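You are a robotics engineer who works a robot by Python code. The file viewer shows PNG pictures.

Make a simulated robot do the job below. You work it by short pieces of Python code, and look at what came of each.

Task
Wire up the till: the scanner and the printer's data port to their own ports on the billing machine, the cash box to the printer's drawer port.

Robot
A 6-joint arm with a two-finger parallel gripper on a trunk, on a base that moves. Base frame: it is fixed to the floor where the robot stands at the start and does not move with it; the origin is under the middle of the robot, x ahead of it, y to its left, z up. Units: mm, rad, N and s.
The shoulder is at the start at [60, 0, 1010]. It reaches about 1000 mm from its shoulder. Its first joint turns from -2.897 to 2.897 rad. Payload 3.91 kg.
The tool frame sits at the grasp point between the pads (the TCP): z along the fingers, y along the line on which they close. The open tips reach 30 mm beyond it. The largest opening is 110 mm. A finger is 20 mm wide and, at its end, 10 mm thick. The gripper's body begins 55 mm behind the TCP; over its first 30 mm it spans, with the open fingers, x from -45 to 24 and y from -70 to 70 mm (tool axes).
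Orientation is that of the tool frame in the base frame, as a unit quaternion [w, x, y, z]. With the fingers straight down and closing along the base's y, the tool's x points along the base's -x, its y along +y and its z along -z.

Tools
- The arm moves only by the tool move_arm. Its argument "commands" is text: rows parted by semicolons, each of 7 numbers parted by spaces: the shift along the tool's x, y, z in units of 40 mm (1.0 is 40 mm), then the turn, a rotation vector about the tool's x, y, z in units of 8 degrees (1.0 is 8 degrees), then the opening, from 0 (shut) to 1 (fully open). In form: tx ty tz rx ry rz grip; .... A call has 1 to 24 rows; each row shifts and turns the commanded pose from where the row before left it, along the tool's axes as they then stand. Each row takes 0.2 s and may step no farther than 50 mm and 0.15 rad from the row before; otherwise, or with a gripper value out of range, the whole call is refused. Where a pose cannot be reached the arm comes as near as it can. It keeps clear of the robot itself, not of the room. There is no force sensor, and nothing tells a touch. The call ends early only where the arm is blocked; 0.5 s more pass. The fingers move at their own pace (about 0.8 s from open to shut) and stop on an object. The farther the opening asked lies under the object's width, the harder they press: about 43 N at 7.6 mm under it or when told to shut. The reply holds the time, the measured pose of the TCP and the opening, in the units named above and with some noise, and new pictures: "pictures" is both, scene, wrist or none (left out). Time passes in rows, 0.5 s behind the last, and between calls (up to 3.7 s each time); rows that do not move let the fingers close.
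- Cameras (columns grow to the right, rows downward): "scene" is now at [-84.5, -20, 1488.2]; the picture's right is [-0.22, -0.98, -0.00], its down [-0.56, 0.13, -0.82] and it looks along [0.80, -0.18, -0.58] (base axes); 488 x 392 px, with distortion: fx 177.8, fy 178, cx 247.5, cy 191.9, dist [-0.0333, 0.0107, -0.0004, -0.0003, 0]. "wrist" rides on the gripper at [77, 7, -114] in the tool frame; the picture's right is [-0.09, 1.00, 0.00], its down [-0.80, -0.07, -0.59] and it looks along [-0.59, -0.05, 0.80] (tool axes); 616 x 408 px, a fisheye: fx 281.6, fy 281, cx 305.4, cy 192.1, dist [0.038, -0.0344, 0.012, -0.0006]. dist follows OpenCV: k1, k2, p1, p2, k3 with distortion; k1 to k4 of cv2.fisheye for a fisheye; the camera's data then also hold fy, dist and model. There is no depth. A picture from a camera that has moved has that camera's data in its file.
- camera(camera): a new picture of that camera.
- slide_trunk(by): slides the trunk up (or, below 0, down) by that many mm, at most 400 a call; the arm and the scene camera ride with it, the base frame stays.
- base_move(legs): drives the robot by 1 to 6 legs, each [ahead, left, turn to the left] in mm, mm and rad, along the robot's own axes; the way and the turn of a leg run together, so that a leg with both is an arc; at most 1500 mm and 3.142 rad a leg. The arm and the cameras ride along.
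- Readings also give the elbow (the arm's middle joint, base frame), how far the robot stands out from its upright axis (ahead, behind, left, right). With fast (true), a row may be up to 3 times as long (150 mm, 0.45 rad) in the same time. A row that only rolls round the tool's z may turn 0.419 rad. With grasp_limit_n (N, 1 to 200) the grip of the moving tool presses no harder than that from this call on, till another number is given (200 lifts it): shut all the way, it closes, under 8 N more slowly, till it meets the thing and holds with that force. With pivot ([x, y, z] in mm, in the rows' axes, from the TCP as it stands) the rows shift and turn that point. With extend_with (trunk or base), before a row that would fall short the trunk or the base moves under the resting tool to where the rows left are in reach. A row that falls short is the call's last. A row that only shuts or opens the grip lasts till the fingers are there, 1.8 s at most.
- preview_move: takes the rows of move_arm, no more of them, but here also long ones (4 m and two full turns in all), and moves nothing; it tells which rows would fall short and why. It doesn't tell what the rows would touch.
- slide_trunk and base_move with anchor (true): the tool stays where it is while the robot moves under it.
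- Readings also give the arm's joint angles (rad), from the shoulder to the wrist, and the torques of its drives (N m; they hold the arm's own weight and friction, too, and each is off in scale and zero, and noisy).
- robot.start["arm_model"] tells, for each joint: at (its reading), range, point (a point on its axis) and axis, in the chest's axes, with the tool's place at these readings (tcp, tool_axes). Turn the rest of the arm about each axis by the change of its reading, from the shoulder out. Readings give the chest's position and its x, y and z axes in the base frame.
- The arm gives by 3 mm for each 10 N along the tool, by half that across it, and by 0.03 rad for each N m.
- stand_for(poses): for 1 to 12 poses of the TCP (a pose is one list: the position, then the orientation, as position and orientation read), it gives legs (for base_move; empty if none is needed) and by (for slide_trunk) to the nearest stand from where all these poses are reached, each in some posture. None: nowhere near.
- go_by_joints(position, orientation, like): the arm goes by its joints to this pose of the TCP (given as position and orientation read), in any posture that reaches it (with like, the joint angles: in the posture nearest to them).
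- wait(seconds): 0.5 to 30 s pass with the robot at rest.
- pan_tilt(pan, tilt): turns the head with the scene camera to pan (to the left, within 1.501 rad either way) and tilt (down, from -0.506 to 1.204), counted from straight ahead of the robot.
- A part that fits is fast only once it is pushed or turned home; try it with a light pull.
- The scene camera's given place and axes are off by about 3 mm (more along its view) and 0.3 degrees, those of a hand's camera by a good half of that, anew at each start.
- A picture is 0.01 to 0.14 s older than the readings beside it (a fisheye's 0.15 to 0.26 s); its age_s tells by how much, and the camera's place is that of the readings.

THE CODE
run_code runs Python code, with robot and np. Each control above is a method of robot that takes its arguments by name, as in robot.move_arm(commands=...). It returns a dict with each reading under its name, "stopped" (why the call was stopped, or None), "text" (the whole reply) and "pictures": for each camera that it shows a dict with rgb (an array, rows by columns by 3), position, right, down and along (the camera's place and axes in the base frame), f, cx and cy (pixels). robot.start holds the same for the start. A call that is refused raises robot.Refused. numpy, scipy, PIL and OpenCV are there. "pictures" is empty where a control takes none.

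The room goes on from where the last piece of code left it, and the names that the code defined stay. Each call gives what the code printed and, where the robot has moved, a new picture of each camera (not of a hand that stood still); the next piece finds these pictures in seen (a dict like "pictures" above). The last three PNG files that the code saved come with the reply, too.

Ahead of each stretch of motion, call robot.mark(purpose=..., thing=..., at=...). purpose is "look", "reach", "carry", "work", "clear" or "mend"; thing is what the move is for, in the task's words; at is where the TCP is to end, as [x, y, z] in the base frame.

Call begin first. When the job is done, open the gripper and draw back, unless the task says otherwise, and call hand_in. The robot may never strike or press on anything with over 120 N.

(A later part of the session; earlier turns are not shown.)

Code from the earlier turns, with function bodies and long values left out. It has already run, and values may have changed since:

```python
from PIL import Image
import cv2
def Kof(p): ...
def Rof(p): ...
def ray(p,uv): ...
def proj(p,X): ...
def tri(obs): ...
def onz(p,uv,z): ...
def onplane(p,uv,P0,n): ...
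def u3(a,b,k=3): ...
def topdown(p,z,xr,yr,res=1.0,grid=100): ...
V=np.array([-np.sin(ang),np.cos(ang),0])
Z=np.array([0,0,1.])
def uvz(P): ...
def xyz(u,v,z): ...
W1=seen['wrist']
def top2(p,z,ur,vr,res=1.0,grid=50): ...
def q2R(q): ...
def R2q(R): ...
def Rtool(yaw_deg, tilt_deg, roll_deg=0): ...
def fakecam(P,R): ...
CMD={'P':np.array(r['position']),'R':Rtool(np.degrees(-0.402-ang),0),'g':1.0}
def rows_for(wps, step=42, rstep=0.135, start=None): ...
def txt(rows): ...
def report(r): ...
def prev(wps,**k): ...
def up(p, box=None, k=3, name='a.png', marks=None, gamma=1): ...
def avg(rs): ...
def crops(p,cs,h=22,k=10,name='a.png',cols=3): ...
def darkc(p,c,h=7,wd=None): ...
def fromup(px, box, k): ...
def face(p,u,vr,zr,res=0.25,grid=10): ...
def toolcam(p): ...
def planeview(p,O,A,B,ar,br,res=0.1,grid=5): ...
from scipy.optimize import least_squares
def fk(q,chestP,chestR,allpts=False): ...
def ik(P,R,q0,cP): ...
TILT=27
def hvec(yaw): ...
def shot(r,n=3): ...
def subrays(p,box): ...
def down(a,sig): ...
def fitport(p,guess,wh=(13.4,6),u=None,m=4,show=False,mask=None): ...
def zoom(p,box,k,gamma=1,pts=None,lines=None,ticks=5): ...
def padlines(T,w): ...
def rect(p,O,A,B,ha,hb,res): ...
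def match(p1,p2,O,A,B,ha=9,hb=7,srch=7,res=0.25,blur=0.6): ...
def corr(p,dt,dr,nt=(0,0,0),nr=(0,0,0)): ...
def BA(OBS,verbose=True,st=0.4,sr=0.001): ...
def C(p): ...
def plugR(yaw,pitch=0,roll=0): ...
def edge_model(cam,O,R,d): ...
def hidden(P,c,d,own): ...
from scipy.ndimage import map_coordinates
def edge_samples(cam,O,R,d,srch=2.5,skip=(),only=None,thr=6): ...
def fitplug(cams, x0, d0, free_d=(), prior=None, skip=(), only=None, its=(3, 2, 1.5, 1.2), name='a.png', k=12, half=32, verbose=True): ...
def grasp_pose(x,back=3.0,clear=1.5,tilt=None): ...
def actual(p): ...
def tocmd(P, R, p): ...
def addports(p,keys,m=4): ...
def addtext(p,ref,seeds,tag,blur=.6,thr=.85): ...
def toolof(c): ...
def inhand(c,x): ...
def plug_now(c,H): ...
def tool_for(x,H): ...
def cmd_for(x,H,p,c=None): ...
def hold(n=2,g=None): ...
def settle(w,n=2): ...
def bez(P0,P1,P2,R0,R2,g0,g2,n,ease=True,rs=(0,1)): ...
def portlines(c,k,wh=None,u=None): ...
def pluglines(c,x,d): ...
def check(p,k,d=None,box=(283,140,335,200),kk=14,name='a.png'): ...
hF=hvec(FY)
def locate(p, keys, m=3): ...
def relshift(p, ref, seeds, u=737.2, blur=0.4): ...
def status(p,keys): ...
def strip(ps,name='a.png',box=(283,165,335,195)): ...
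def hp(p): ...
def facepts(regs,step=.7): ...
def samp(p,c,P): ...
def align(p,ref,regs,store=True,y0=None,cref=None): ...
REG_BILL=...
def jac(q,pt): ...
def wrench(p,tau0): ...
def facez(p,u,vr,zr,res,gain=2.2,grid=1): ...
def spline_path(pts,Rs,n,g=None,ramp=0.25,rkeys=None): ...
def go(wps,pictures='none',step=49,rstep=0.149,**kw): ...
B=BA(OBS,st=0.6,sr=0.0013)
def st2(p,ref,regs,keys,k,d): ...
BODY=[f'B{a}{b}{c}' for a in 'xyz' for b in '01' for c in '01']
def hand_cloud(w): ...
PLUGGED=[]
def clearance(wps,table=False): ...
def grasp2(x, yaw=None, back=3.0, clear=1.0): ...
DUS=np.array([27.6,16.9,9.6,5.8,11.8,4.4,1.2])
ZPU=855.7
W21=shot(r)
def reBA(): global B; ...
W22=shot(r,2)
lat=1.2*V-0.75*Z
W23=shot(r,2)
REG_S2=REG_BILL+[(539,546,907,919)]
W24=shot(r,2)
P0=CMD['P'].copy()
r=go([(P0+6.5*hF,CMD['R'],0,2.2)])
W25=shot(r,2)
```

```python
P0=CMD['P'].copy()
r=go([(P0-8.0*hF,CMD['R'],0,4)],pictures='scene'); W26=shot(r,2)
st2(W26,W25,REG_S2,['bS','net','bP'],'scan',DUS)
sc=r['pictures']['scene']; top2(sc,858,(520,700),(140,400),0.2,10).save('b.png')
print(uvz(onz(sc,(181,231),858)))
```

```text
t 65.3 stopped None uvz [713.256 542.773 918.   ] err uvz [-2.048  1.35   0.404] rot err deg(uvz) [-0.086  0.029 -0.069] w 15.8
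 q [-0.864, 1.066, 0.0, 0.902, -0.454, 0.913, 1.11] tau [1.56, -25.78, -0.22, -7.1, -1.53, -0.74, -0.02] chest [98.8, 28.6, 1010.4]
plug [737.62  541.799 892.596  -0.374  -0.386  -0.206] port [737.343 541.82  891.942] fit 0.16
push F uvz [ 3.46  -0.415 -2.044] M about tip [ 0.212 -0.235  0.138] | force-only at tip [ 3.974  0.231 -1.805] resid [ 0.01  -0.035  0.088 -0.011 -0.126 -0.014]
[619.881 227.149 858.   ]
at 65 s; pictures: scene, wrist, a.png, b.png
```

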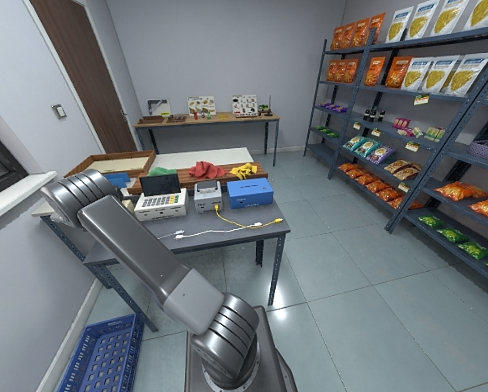

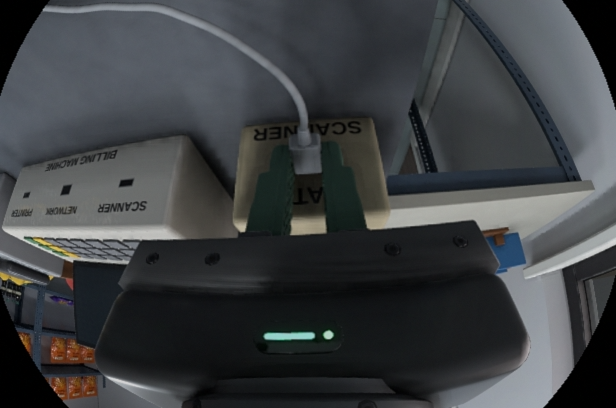

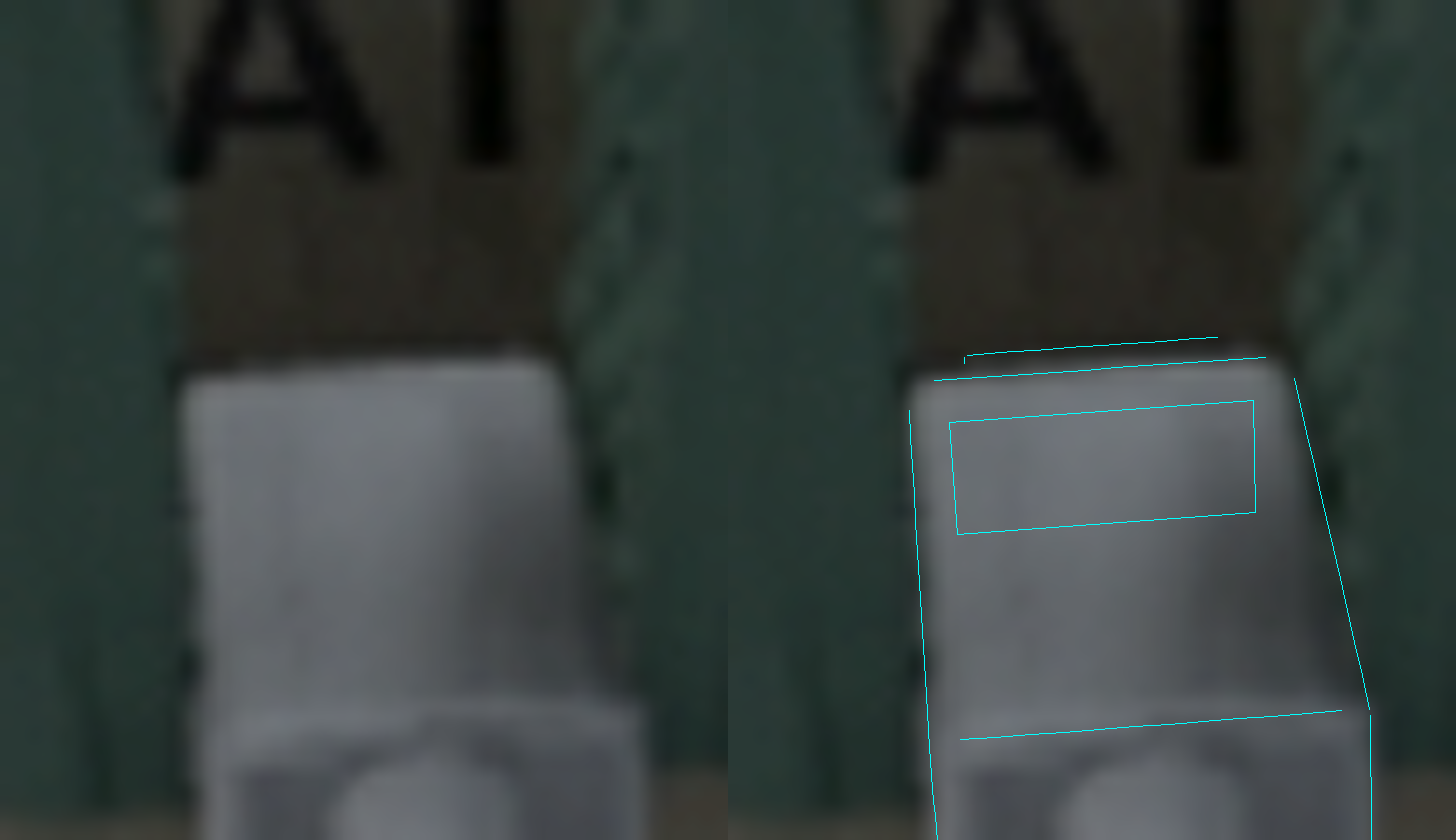

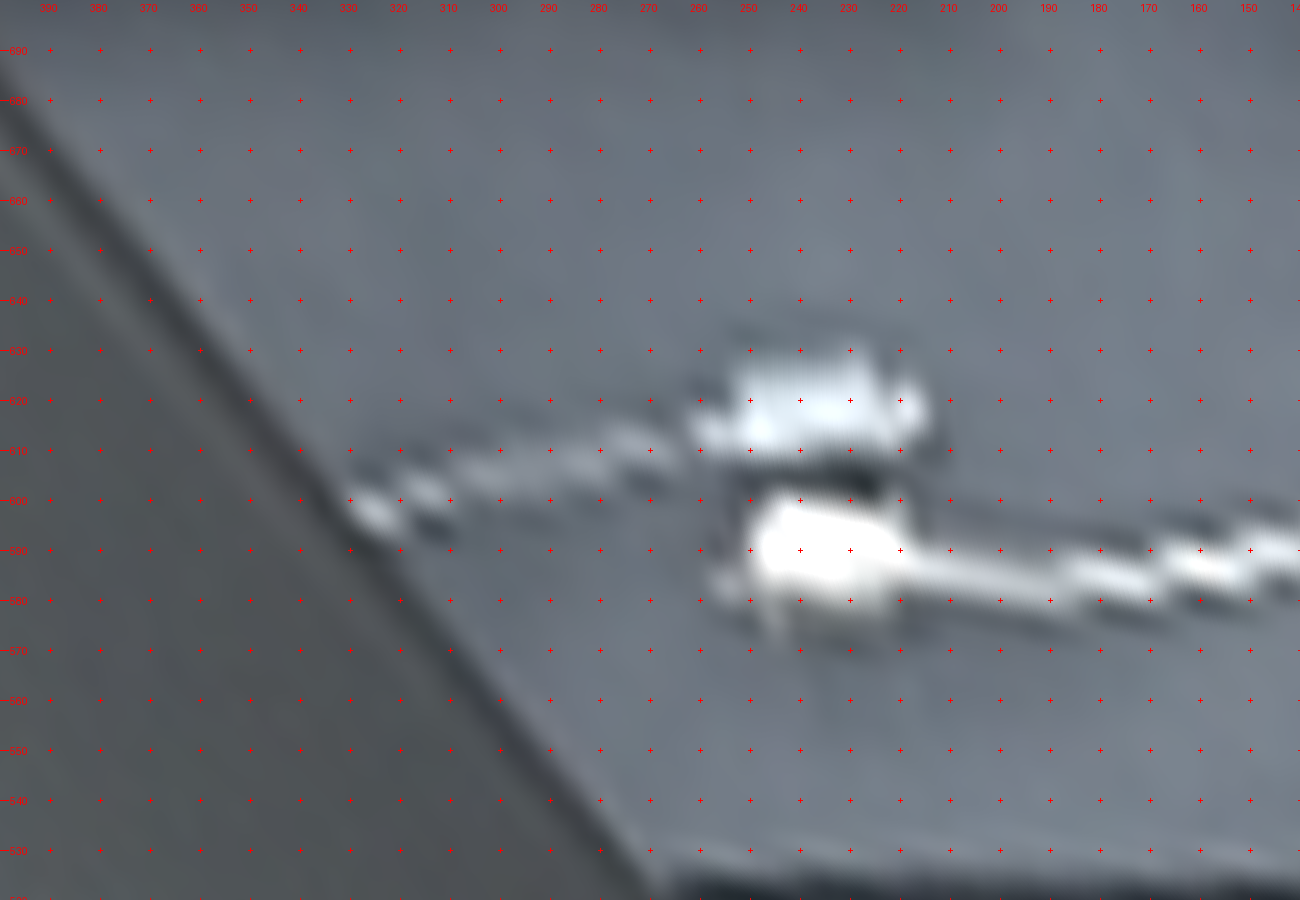

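```python
P0=CMD['P'].copy()
r=go([(P0-3.2*hF,CMD['R'],0,4)]); W27=shot(r,2)
st2(W27,W26,REG_S2,['bS','net','bP'],'scan',DUS)
```

```text
t 65.7 stopped None uvz [712.994 542.878 918.5  ] err uvz [0.889 1.441 0.904] rot err deg(uvz) [-0.151 -0.211 -0.084] w 15.8
 q [-0.866, 1.063, 0.0, 0.909, -0.466, 0.906, 1.121] tau [-2.34, -25.62, -0.31, -5.88, -0.47, -0.17, -0.03] chest [99.3, 28.2, 1010.4]
plug [737.692 541.759 892.5    -0.384   0.134  -0.081] port [737.343 541.82  891.942] fit 0.17
push F uvz [-3.154  0.937 -1.336] M about tip [0.075 0.093 0.052] | force-only at tip [-3.198  1.014 -1.362] resid [ 0.016 -0.014  0.003  0.077 -0.029 -0.01 ]
at 66 s; pictures: scene, wrist, a.png
```

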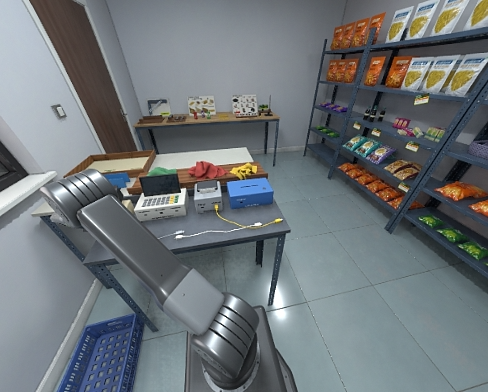

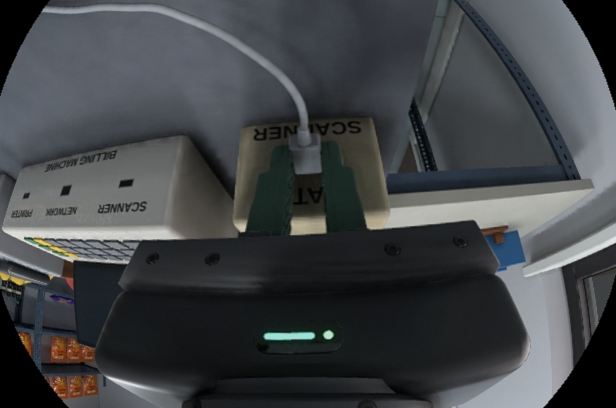

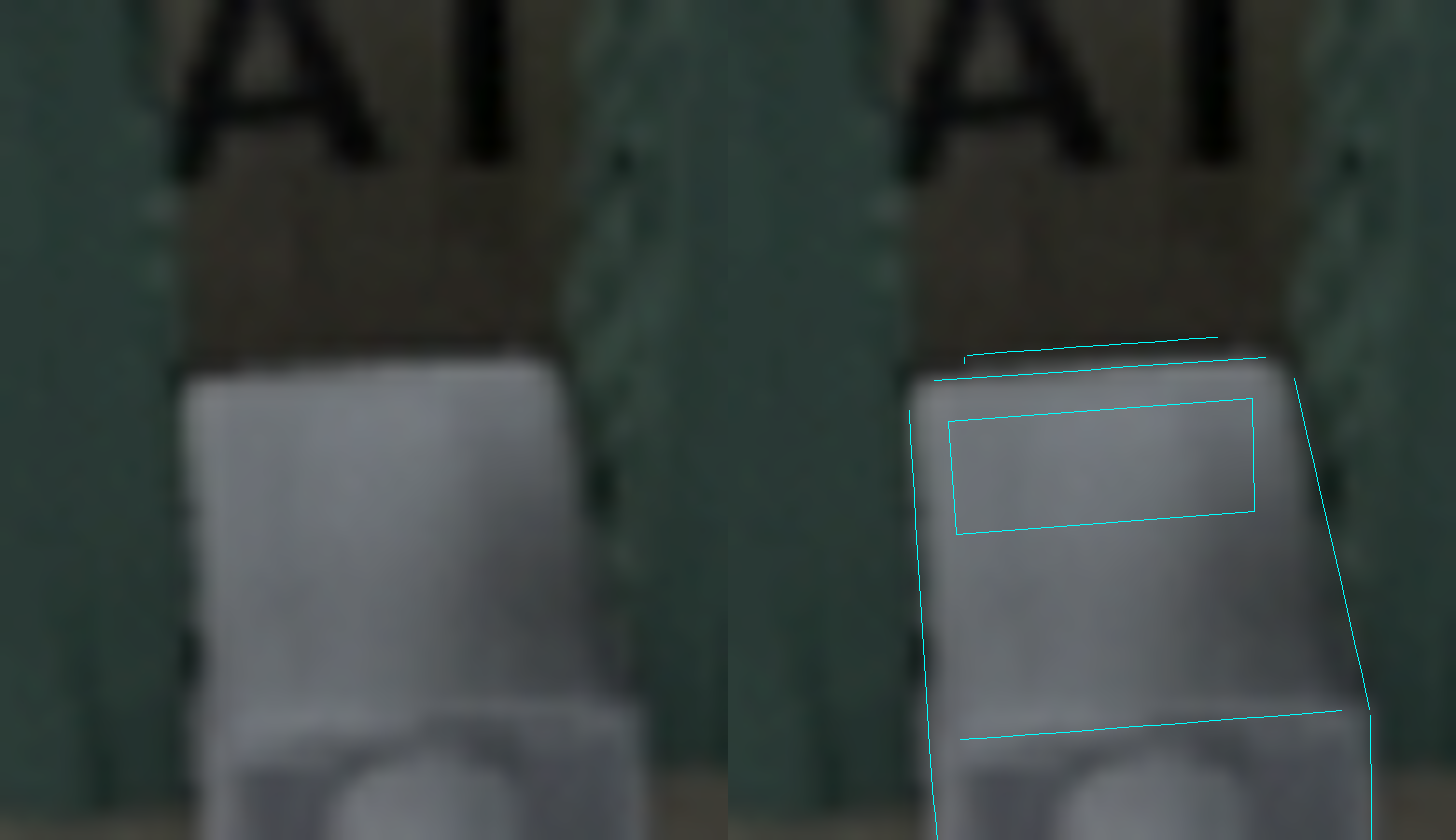

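```python
PLUGGED.append('scan'); BIAS=np.array([0.3,0,0.6])
P0=CMD['P']+1.3*hF; R0_=CMD['R'].copy()
robot.mark(purpose="clear",thing="grey lead's plug in the scanner's data port",at=[float(a) for a in P0])
r=go([(P0,R0_,0.0),(P0,R0_,0.29)])
Pg,Rg=grasp2([618.5,228.5,0,-83]); Ppre=Pg+24*Z-8*hvec(-83)
pts=[P0,P0+xyz(-10,0,20),xyz(672,490,952),xyz(630,350,940),Ppre]; Rs=[R0_,R0_,Rtool(-18,TILT),Rtool(-62,TILT),Rg]
wb=spline_path(pts,Rs,15,g=(.29,.24),ramp=.2); print(clearance(wb[3:]),len(rows_for(wb,49,.149)[0]))
robot.mark(purpose="reach",thing="grey data lead's other plug",at=[float(a) for a in Pg])
r=go(settle(wb,1)); W28=shot(r); up(W28)
```

```text
t 66.7 stopped None uvz [713.059 542.471 917.7  ] err uvz [-0.345  1.04   0.104] rot err deg(uvz) [-0.135  0.274 -0.057] w 31.9
 q [-0.864, 1.063, 0.0, 0.909, -0.454, 0.908, 1.112] tau [0.44, -27.58, -0.14, -7.45, -1.08, -0.11, -0.05] chest [99.2, 28.6, 1010.3]
{'plug_scan': 23.1, 'table': 25.0} 15
t 70.2 stopped None uvz [614.455 264.335 905.6  ] err uvz [ 0.041  2.555 -1.67 ] rot err deg(uvz) [ 0.198  0.17  -0.048] w 26.8
 q [-0.665, 0.826, 0.0, 1.442, -0.433, 1.168, 2.349] tau [-0.38, -21.9, -0.3, -5.38, -1.08, 0.45, -0.03] chest [99.6, 26.2, 1009.4]
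at 70 s; pictures: scene, wrist, a.png
```

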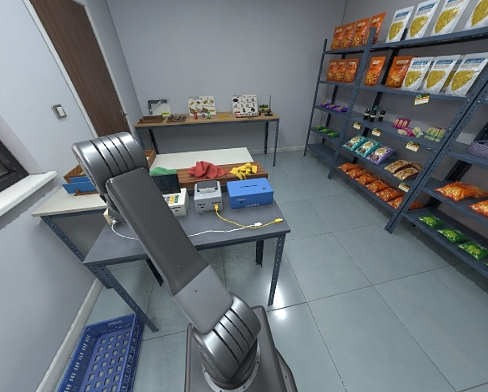

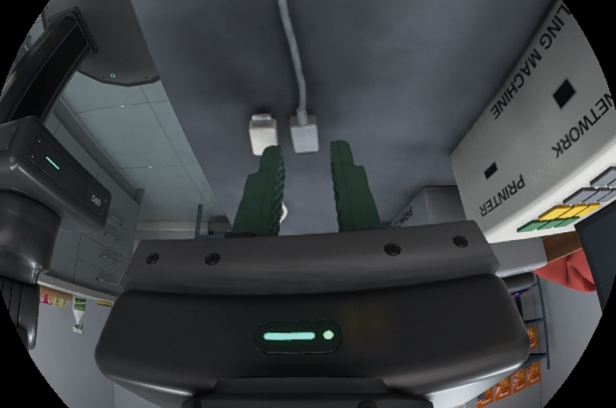

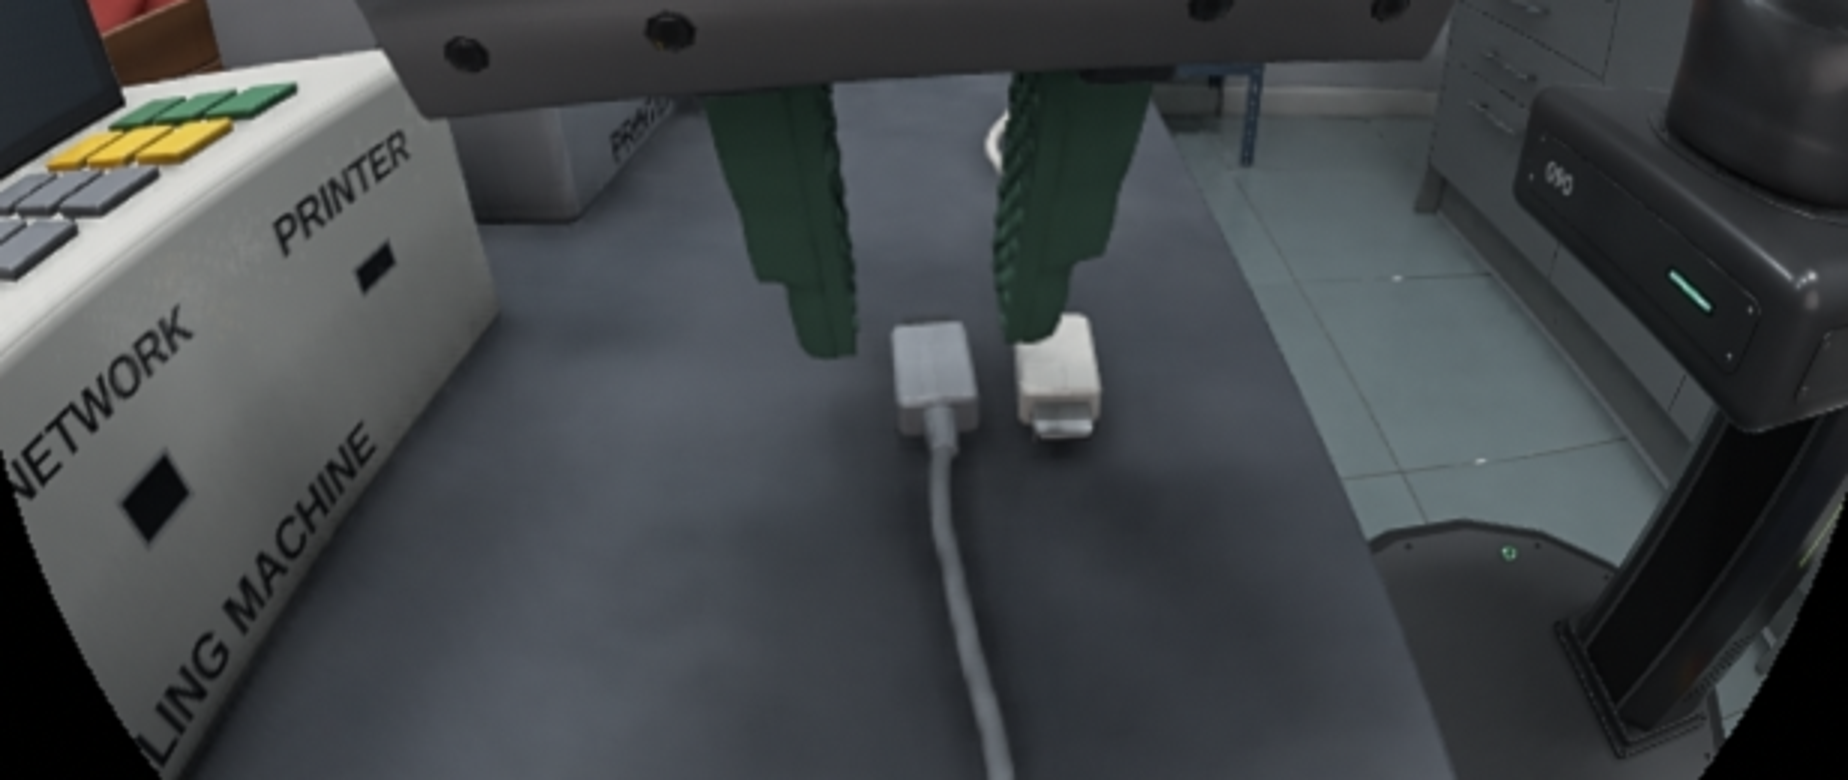

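```python
addports(W28,['net','bP'],m=5)
addtext(W28,W21,[(348,912),(335,912),(318,912),(270,912),(248,912),(340,862),(322,862),(300,862)],'c',blur=.9)
reBA()
xr,_=fitplug([C(W28)],[616,229,ZPU,-83,0,0],DUS,prior=[5,5,.01,5,.01,.01],only=BODY,its=(4,3,2,1.2),name=None)
xw28,_=fitplug([C(W28)],[588.7,252.9,ZPU,90.7,0,0],DUS,prior=[5,5,.01,5,.01,.01],only=['Bx01','Bx11','By11','Bz10','Bz11'],name=None)
top2(C(W28),860.4,(570,640),(210,300),0.08,5).save('a.png')
Image.fromarray(zoom(W28,(240,100,330,165),16,.7,ticks=0,lines=pluglines(C(W28),xr,DUS)+pluglines(C(W28),xw28,[27.6,16.9,9.6,8.7,11.8,4.4,1.2]))[::-1,::-1]).save('b.png')
print(uvz(toolof(C(W28))[0]),uvz(CMD['P']))
```

```text
net [563.441  93.344] vs model [0.763 1.288] size [13.226  9.238  0.858] res 2.6
bP [490.232 170.422] vs model [0.723 0.849] size [13.454  5.85   0.646] res 2.2
348 912 None
335 912 (0.96, array([0.89, 0.85]))
318 912 (0.96, array([1.24, 0.82]))
270 912 (0.97, array([0.78, 0.7 ]))
248 912 (0.92, array([0.84, 0.63]))
340 862 (0.93, array([1.01, 1.32]))
322 862 (0.92, array([1.05, 1.18]))
300 862 (0.85, array([1.11, 1.07]))
dt [ 0.289 -2.791 -2.639] dr [-2.262 -3.336 -2.035] face [735.933   5.321 891.923] {'scan': [737.37, 541.83, 891.98], 'bS': [736.62, 406.91, 891.87], 'net': [736.1, 331.93, 891.9], 'bP': [735.75, 256.69, 891.98], 'pD': [735.3, 127.77, 891.93], 'pDr': [734.93, 55.61, 891.9], 'cash': [734.15, -78.69, 891.9]}
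pose [616.841 227.354 855.7   -83.299   0.     -0.   ] sd [0.132 0.197 0.01  0.439 0.01  0.01 ] dims [27.6 16.9  9.6  5.8 11.8  4.4  1.2] rms 0.59 [87]
pose [588.43  253.734 855.7    89.042  -0.      0.   ] sd [0.153 0.251 0.01  0.64  0.01  0.01 ] dims [27.6 16.9  9.6  5.8 11.8  4.4  1.2] rms 0.45 [48]
[613.744 263.703 906.939] [614.414 261.78  907.27 ]
at 70 s; pictures: a.png, b.png
```

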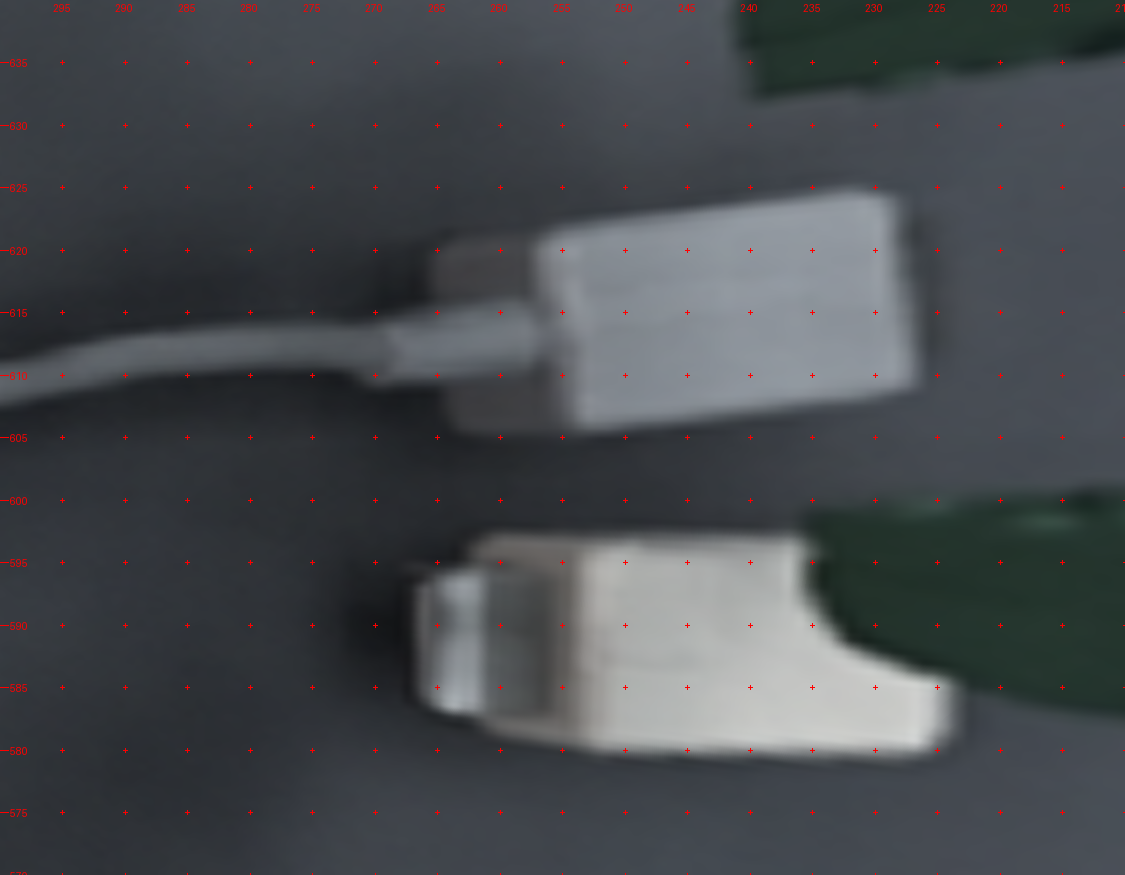

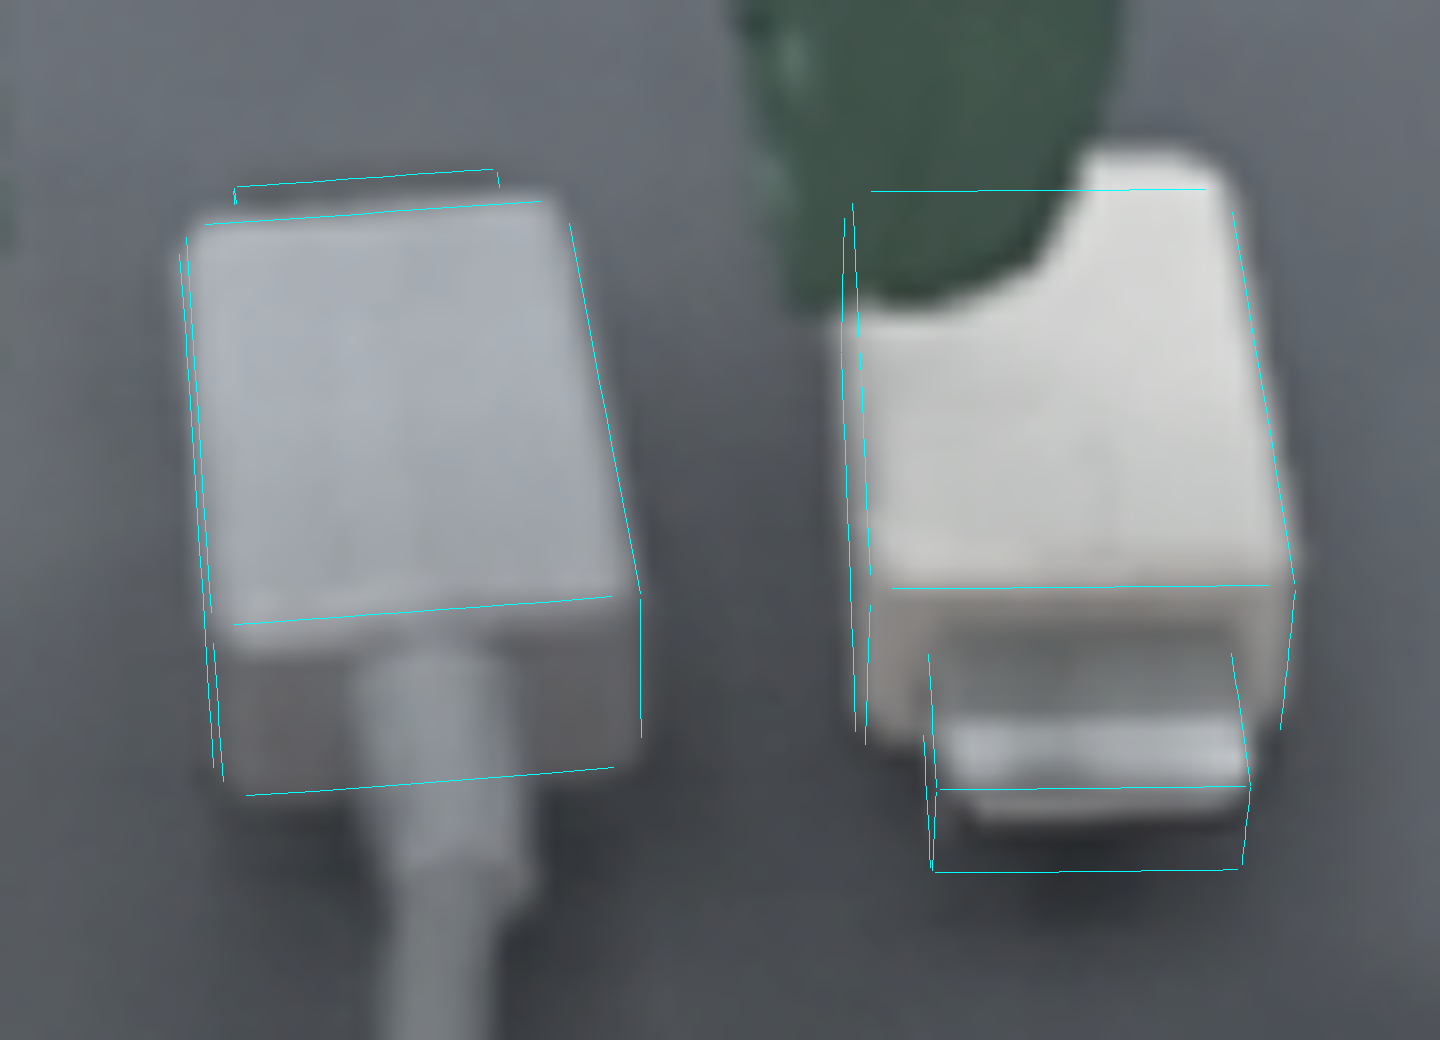

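```python
hr=hvec(xr[3]); lr=np.cross(Z,hr)
Pg,Rg=grasp2(xr,clear=1.6); Pg=Pg+2.9*lr; Pl=Pg+33*hr
Pa,Ra=toolof(C(W28)); off=CMD['P']-Pa; Rc=Rg@Ra.T@CMD['R']; print(uvz(Pg),uvz(Pl),clearance([(Pl,Rg,.24)]))
w=[(Pl+off-14*hr+21*Z,Rc,.24,18),(Pl+off-2*hr+11*Z,Rc,.24),(Pl+off+3*Z,Rc,.24),(Pl+off,Rc,.24)]
r=go(settle(w,1)); W29=shot(r)
REG_B2=[(305,360,905,920),(323,341,884,900),(282,345,856,868),(235,282,905,920),(248,266,886,898)]
locate(W29,['bP'],m=6); print(align(W29,W28,[(305,325,905,920),(282,325,856,868),(235,282,905,920),(248,266,886,898)])); Pa,Ra=toolof(C(W29)); print(uvz(Pa),'lat err',(Pa-Pl)@lr,'z err',Pa[2]-Pl[2])
xr2,_=fitplug([C(W29)],xr,DUS,prior=[5,5,.01,5,.01,.01],only=BODY,name=None)
Image.fromarray(zoom(W29,(240,80,350,175),12,.7,ticks=0,lines=pluglines(C(W29),xr,DUS))[::-1,::-1]).save('a.png')
```

```text
[616.742 253.048 883.87 ] [620.593 220.274 883.87 ] {'table': 1.6}
t 71.6 stopped None uvz [620.115 220.413 884.   ] err uvz [-1.148  2.063 -0.202] rot err deg(uvz) [ 0.067 -0.228  0.02 ] w 26.8
 q [-0.592, 0.834, 0.0, 1.518, -0.48, 1.07, 2.347] tau [-0.19, -21.4, -0.26, -4.67, -1.06, 0.28, 0.03] chest [99.6, 26.0, 1009.4]
(array([-0.105,  1.317,  0.734, -1.287,  1.543, -1.061]), np.float64(0.7351242549614321))
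[619.781 219.827 885.874] lat err -0.858428753331252 z err 2.004022388531098
pose [616.706 227.822 855.701 -83.164   0.001  -0.001] sd [0.076 0.149 0.01  0.261 0.01  0.01 ] dims [27.6 16.9  9.6  5.8 11.8  4.4  1.2] rms 0.73 [123]
at 72 s; pictures: scene, wrist, a.png
```

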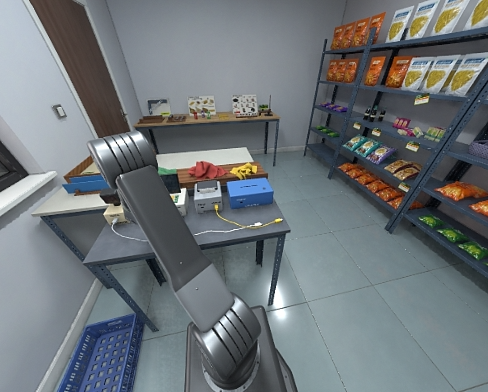

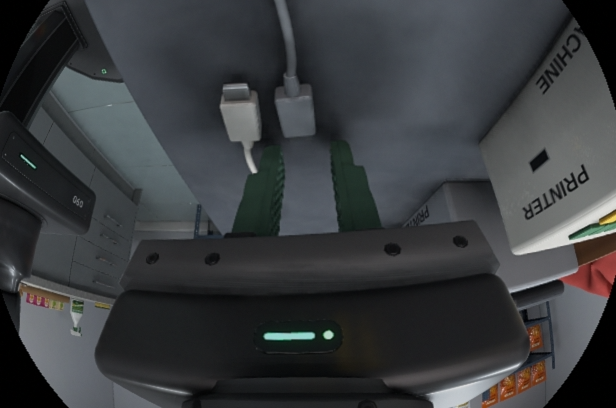

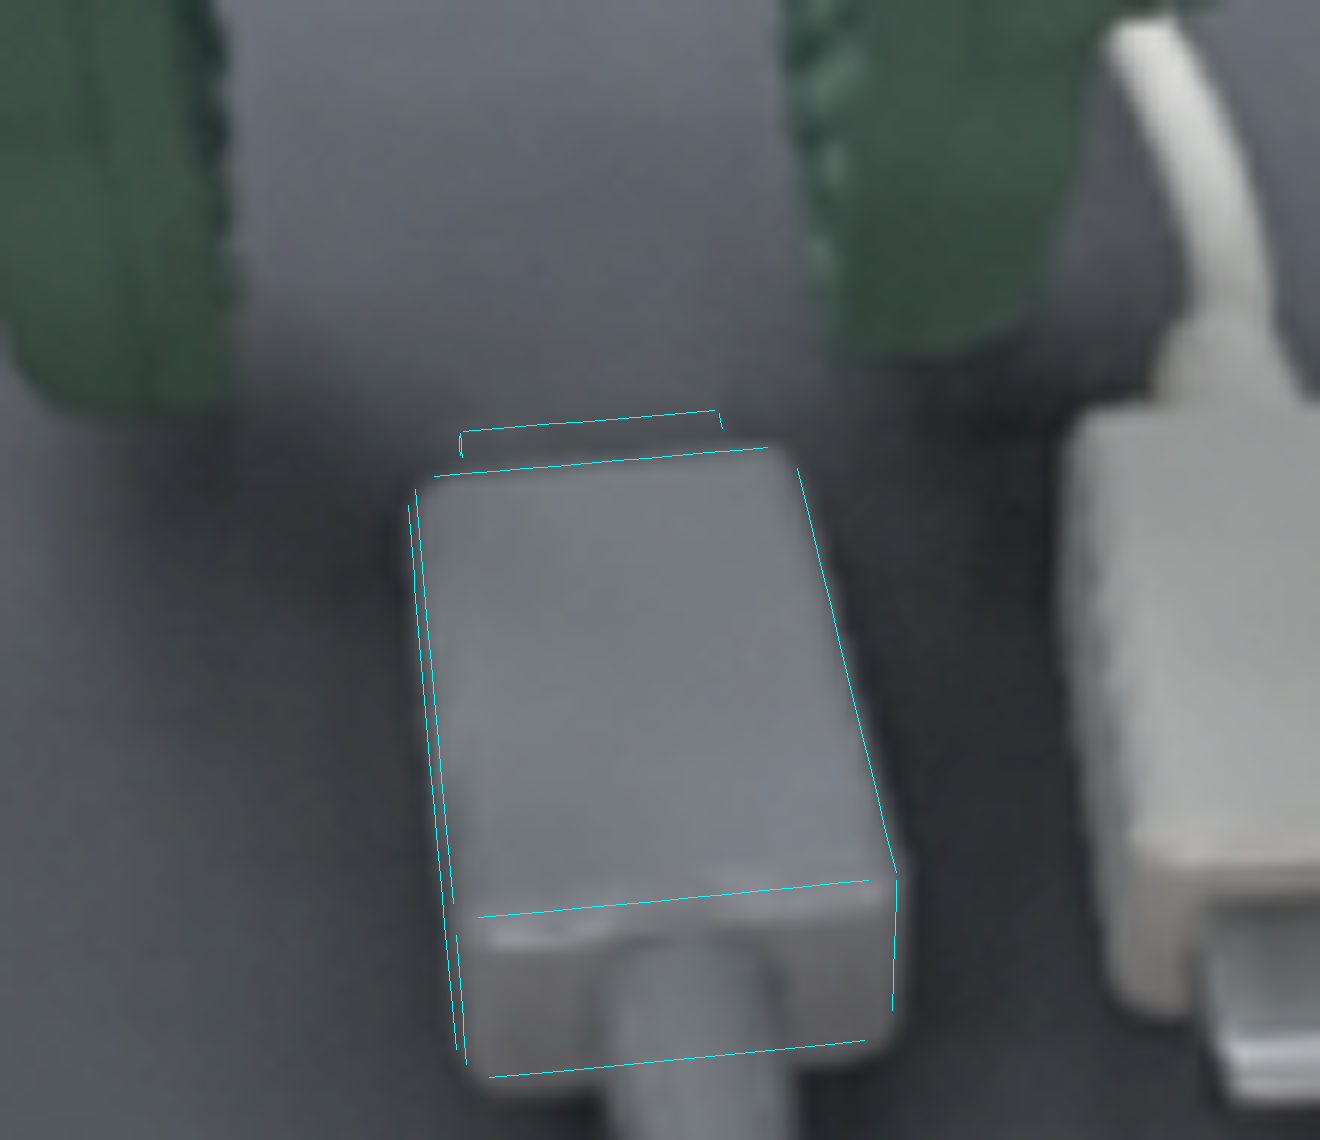

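```python
def valid(c,P):
    uv=proj(c,P); rr=np.hypot(uv[:,0]-305.4,uv[:,1]-192.1)
    ok=(uv[:,1]>4)&(uv[:,0]>4)&(uv[:,0]<611)&(rr<300)
    ok&=~((uv[:,1]>234-(uv[:,0]-137)*0.058)&(uv[:,0]>88)&(uv[:,0]<535))
    w=c.get('w',110); T=corr(toolcam(W1),B['dt'],B['dr']); m=np.zeros((408,616),np.uint8)
    for sg in (1,-1):
        g=np.array([[x_,sg*y_,z_] for x_ in(-11,11) for y_,z_ in[(w/2-1,31),(w/2+11,31),(w/2+18,5),(w/2+18,-58),(w/2-1,-58)]])
        cv2.fillConvexPoly(m,cv2.convexHull(proj(T,g).round().astype(np.int32)),1)
    if w<20: cv2.rectangle(m,(285,120),(325,186),1,-1)
    m=cv2.dilate(m,np.ones((7,7),np.uint8)); iu=np.clip(uv.round().astype(int),0,[615,407])
    return ok&(m[iu[:,1],iu[:,0]]==0)
def align(p,ref,regs,store=True,y0=None):
    from scipy.ndimage import spline_filter
    cref=C(ref); cp=C(p); Ps=[P[valid(cref,P)&valid(cp,P)] for P in facepts(regs)]; Ps=[P for P in Ps if len(P)>120]
    T=[samp(ref,cref,P) for P in Ps]; sp=spline_filter(hp(p),3)
    def f(y):
        q=corr(p,B['dt'],B['dr'],y[:3],y[3:]*1e-3); res=[y[:3]/0.25,y[3:]/0.4]
        for P,t in zip(Ps,T):
            uv=proj(q,P); a=map_coordinates(sp,[uv[:,1],uv[:,0]],order=3,mode='nearest',prefilter=False)
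            res.append((a/a.std()-t/t.std())/0.5)
        return np.concatenate(res)
    i=[i for i,q in enumerate(B['views']) if q is p]
    y0=B['N'][i[0]].copy() if i else np.zeros(6)
    o=least_squares(f,y0,x_scale=1.0); y=o.x
    if store:
        if i: B['N'][i[0]]=y
        else: B['views'].append(p); B['N']=np.vstack([B['N'],y])
    return y,np.sqrt(np.mean(o.fun[6:]**2))*.5
REG_ALL=REG_BILL+[(108,148,905,920),(119,137,886,898),(62,130,856,868),(-102,-55,905,920),(-88,-69,884,900),(-175,-95,856,868),(505,580,856,868),(520,565,905,920)]
print(align(W29,W28,REG_BILL)); Pa,Ra=toolof(C(W29)); print(uvz(Pa),'lat err',(Pa-Pl)@lr,'z err',Pa[2]-Pl[2])
xr2,_=fitplug([C(W29)],xr,DUS,prior=[5,5,.01,5,.01,.01],only=BODY,name=None)
Pg,Rg=grasp2(xr2,clear=1.2); Pg=Pg+3.0*lr; Pc=CMD['P']+(Pg-Pa); print(uvz(Pc-CMD['P']))
r=go(settle([(Pc+29*hr,CMD['R'],.24),(Pc,CMD['R'],.24,7.5)],1)); W30=shot(r); up(W30,box=(200,60,420,200),k=7)
```

```text
(array([-0.232,  1.058,  0.723, -0.547,  0.822,  0.246]), np.float64(0.35126732594900645))
[619.953 219.611 885.746] lat err -0.7130360935648801 z err 1.8763827155362378
pose [616.872 227.732 855.701 -83.111   0.001  -0.001] sd [0.076 0.137 0.01  0.262 0.01  0.01 ] dims [27.6 16.9  9.6  5.8 11.8  4.4  1.2] rms 0.72 [124]
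[-3.164 33.817 -2.276]
t 73.0 stopped None uvz [616.661 253.095 881.4  ] err uvz [-1.438  0.928 -0.525] rot err deg(uvz) [ 0.004 -0.062  0.049] w 26.8
 q [-0.648, 0.86, 0.0, 1.466, -0.456, 1.114, 2.374] tau [-0.63, -20.29, -0.34, -4.32, -0.63, 0.03, 0.07] chest [99.5, 26.1, 1009.4]
at 73 s; pictures: scene, wrist, a.png
```

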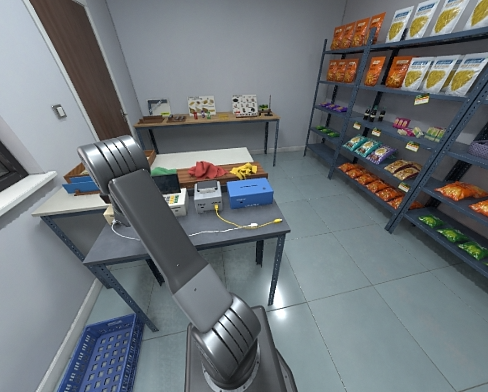

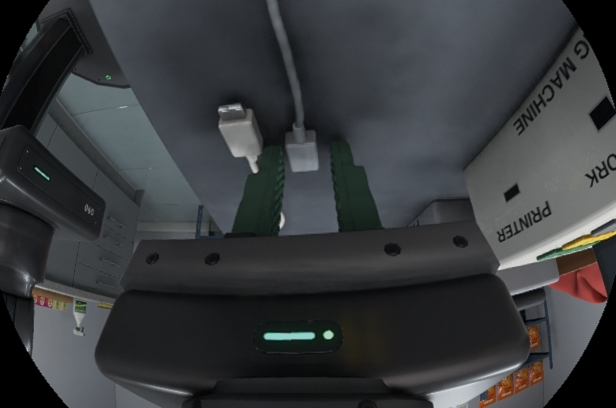

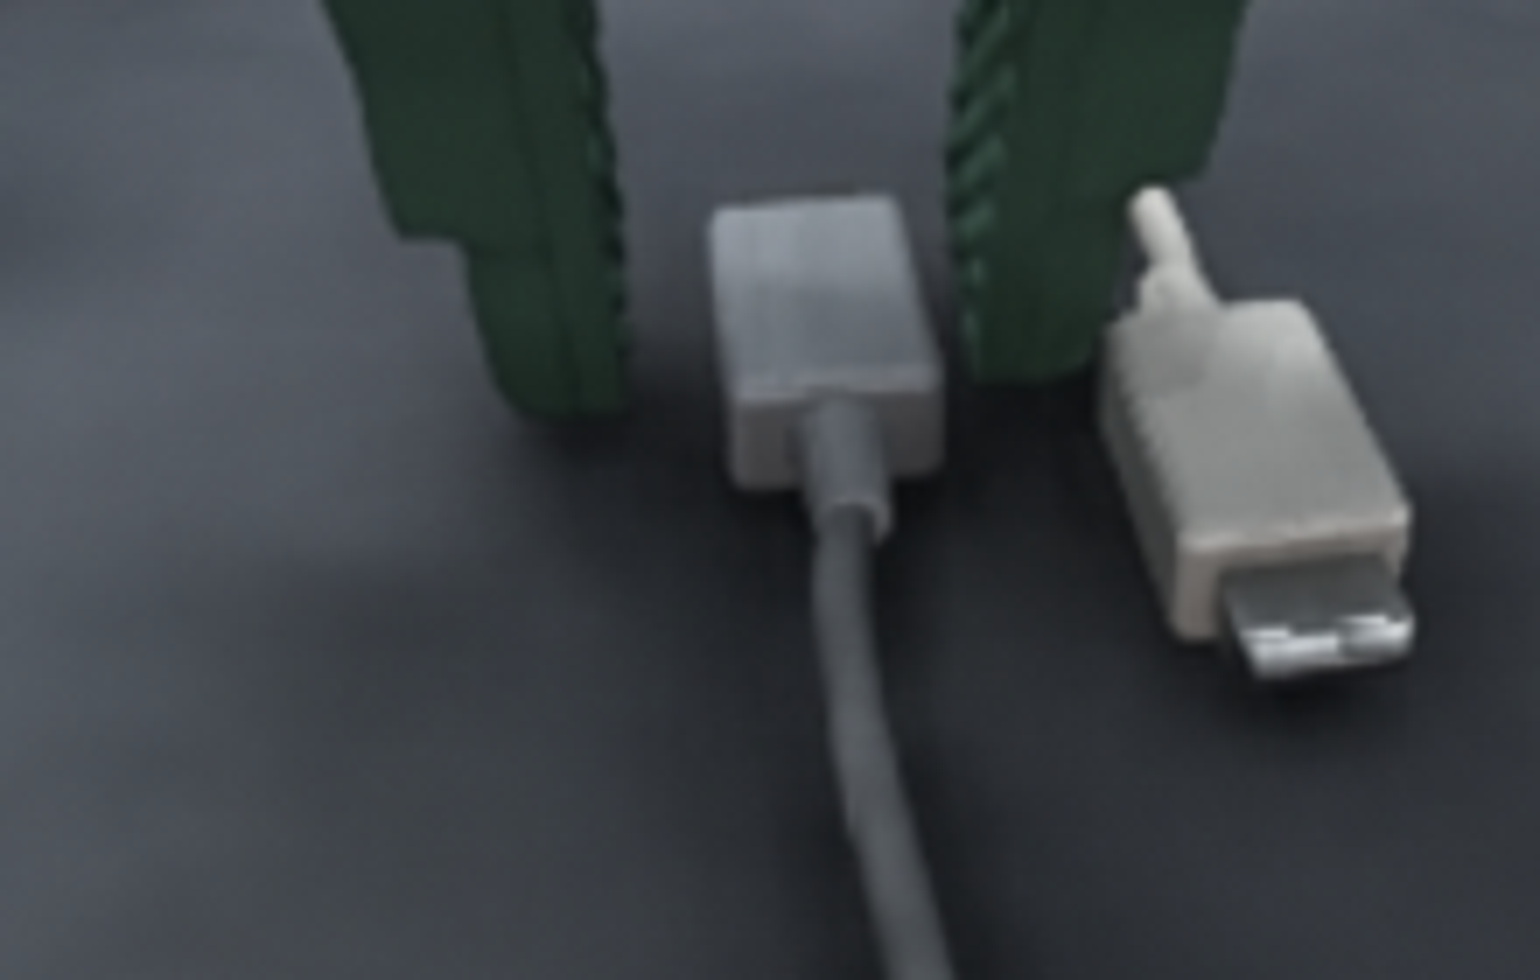

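```python
locate(W30,['bP'],m=6); print(align(W30,W28,REG_BILL)); Pa,Ra=toolof(C(W30)); print(uvz(Pa),uvz(Pg))
xr3,d3=fitplug([C(W28),C(W29),C(W30)],xr2,DUS,free_d=(0,1,2),prior=[5,5,3,5,5,3],only=BODY,name='b.png',k=10,half=40)
tau0=np.array(W28['tau']); wrench(W30,tau0)
r=go([(CMD['P'],CMD['R'],0)]); W31=shot(r)
locate(W31,['bP'],m=6); print(align(W31,W30,REG_BILL)); Pa,Ra=toolof(C(W31)); print(uvz(Pa))
x31,_=fitplug([C(W31)],np.r_[uvz(Pa+25.5*hr)[:2],ZPU,xr[3],0,0],DUS,prior=[3,3,.01,1,.01,.01],only=BODY,k=14,half=34)
```

```text
(array([-1.344, -1.436, -0.091, -0.977,  1.313, -0.335]), np.float64(0.20431401995035214))
[616.085 250.829 883.278] [616.789 253.428 883.47 ]
pose [616.821 228.121 856.536 -83.009   1.767  -1.572] sd [0.097 0.569 0.411 0.267 1.07  0.741] dims [27.974 16.649  9.271  5.8   11.8    4.4    1.2  ] rms 0.45 [69, 105, 81]
push F uvz [-1.884 -0.554 -3.86 ] M about tip [ 0.079 -0.571  0.23 ] | force-only at tip [-0.895  0.17  -3.34 ] resid [-0.033 -0.067  0.17  -0.152 -0.214  0.081]
t 73.7 stopped None uvz [616.963 252.898 882.1  ] err uvz [-1.136  0.731  0.175] rot err deg(uvz) [ 0.004 -0.062  0.049] w 15.7
 q [-0.646, 0.862, 0.0, 1.464, -0.454, 1.115, 2.372] tau [0.18, -21.41, -0.31, -4.63, -1.04, 0.35, -0.01] chest [99.6, 26.2, 1009.4]
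(array([-0.57 , -0.47 , -0.164, -0.244,  0.424, -0.093]), np.float64(0.07150689007633727))
[616.591 253.127 882.982]
pose [619.34  228.699 855.7   -83.501   0.001   0.   ] sd [0.227 0.221 0.01  0.541 0.01  0.01 ] dims [27.6 16.9  9.6  5.8 11.8  4.4  1.2] rms 1.02 [82]
at 74 s; pictures: scene, wrist, b.png, a.png
```

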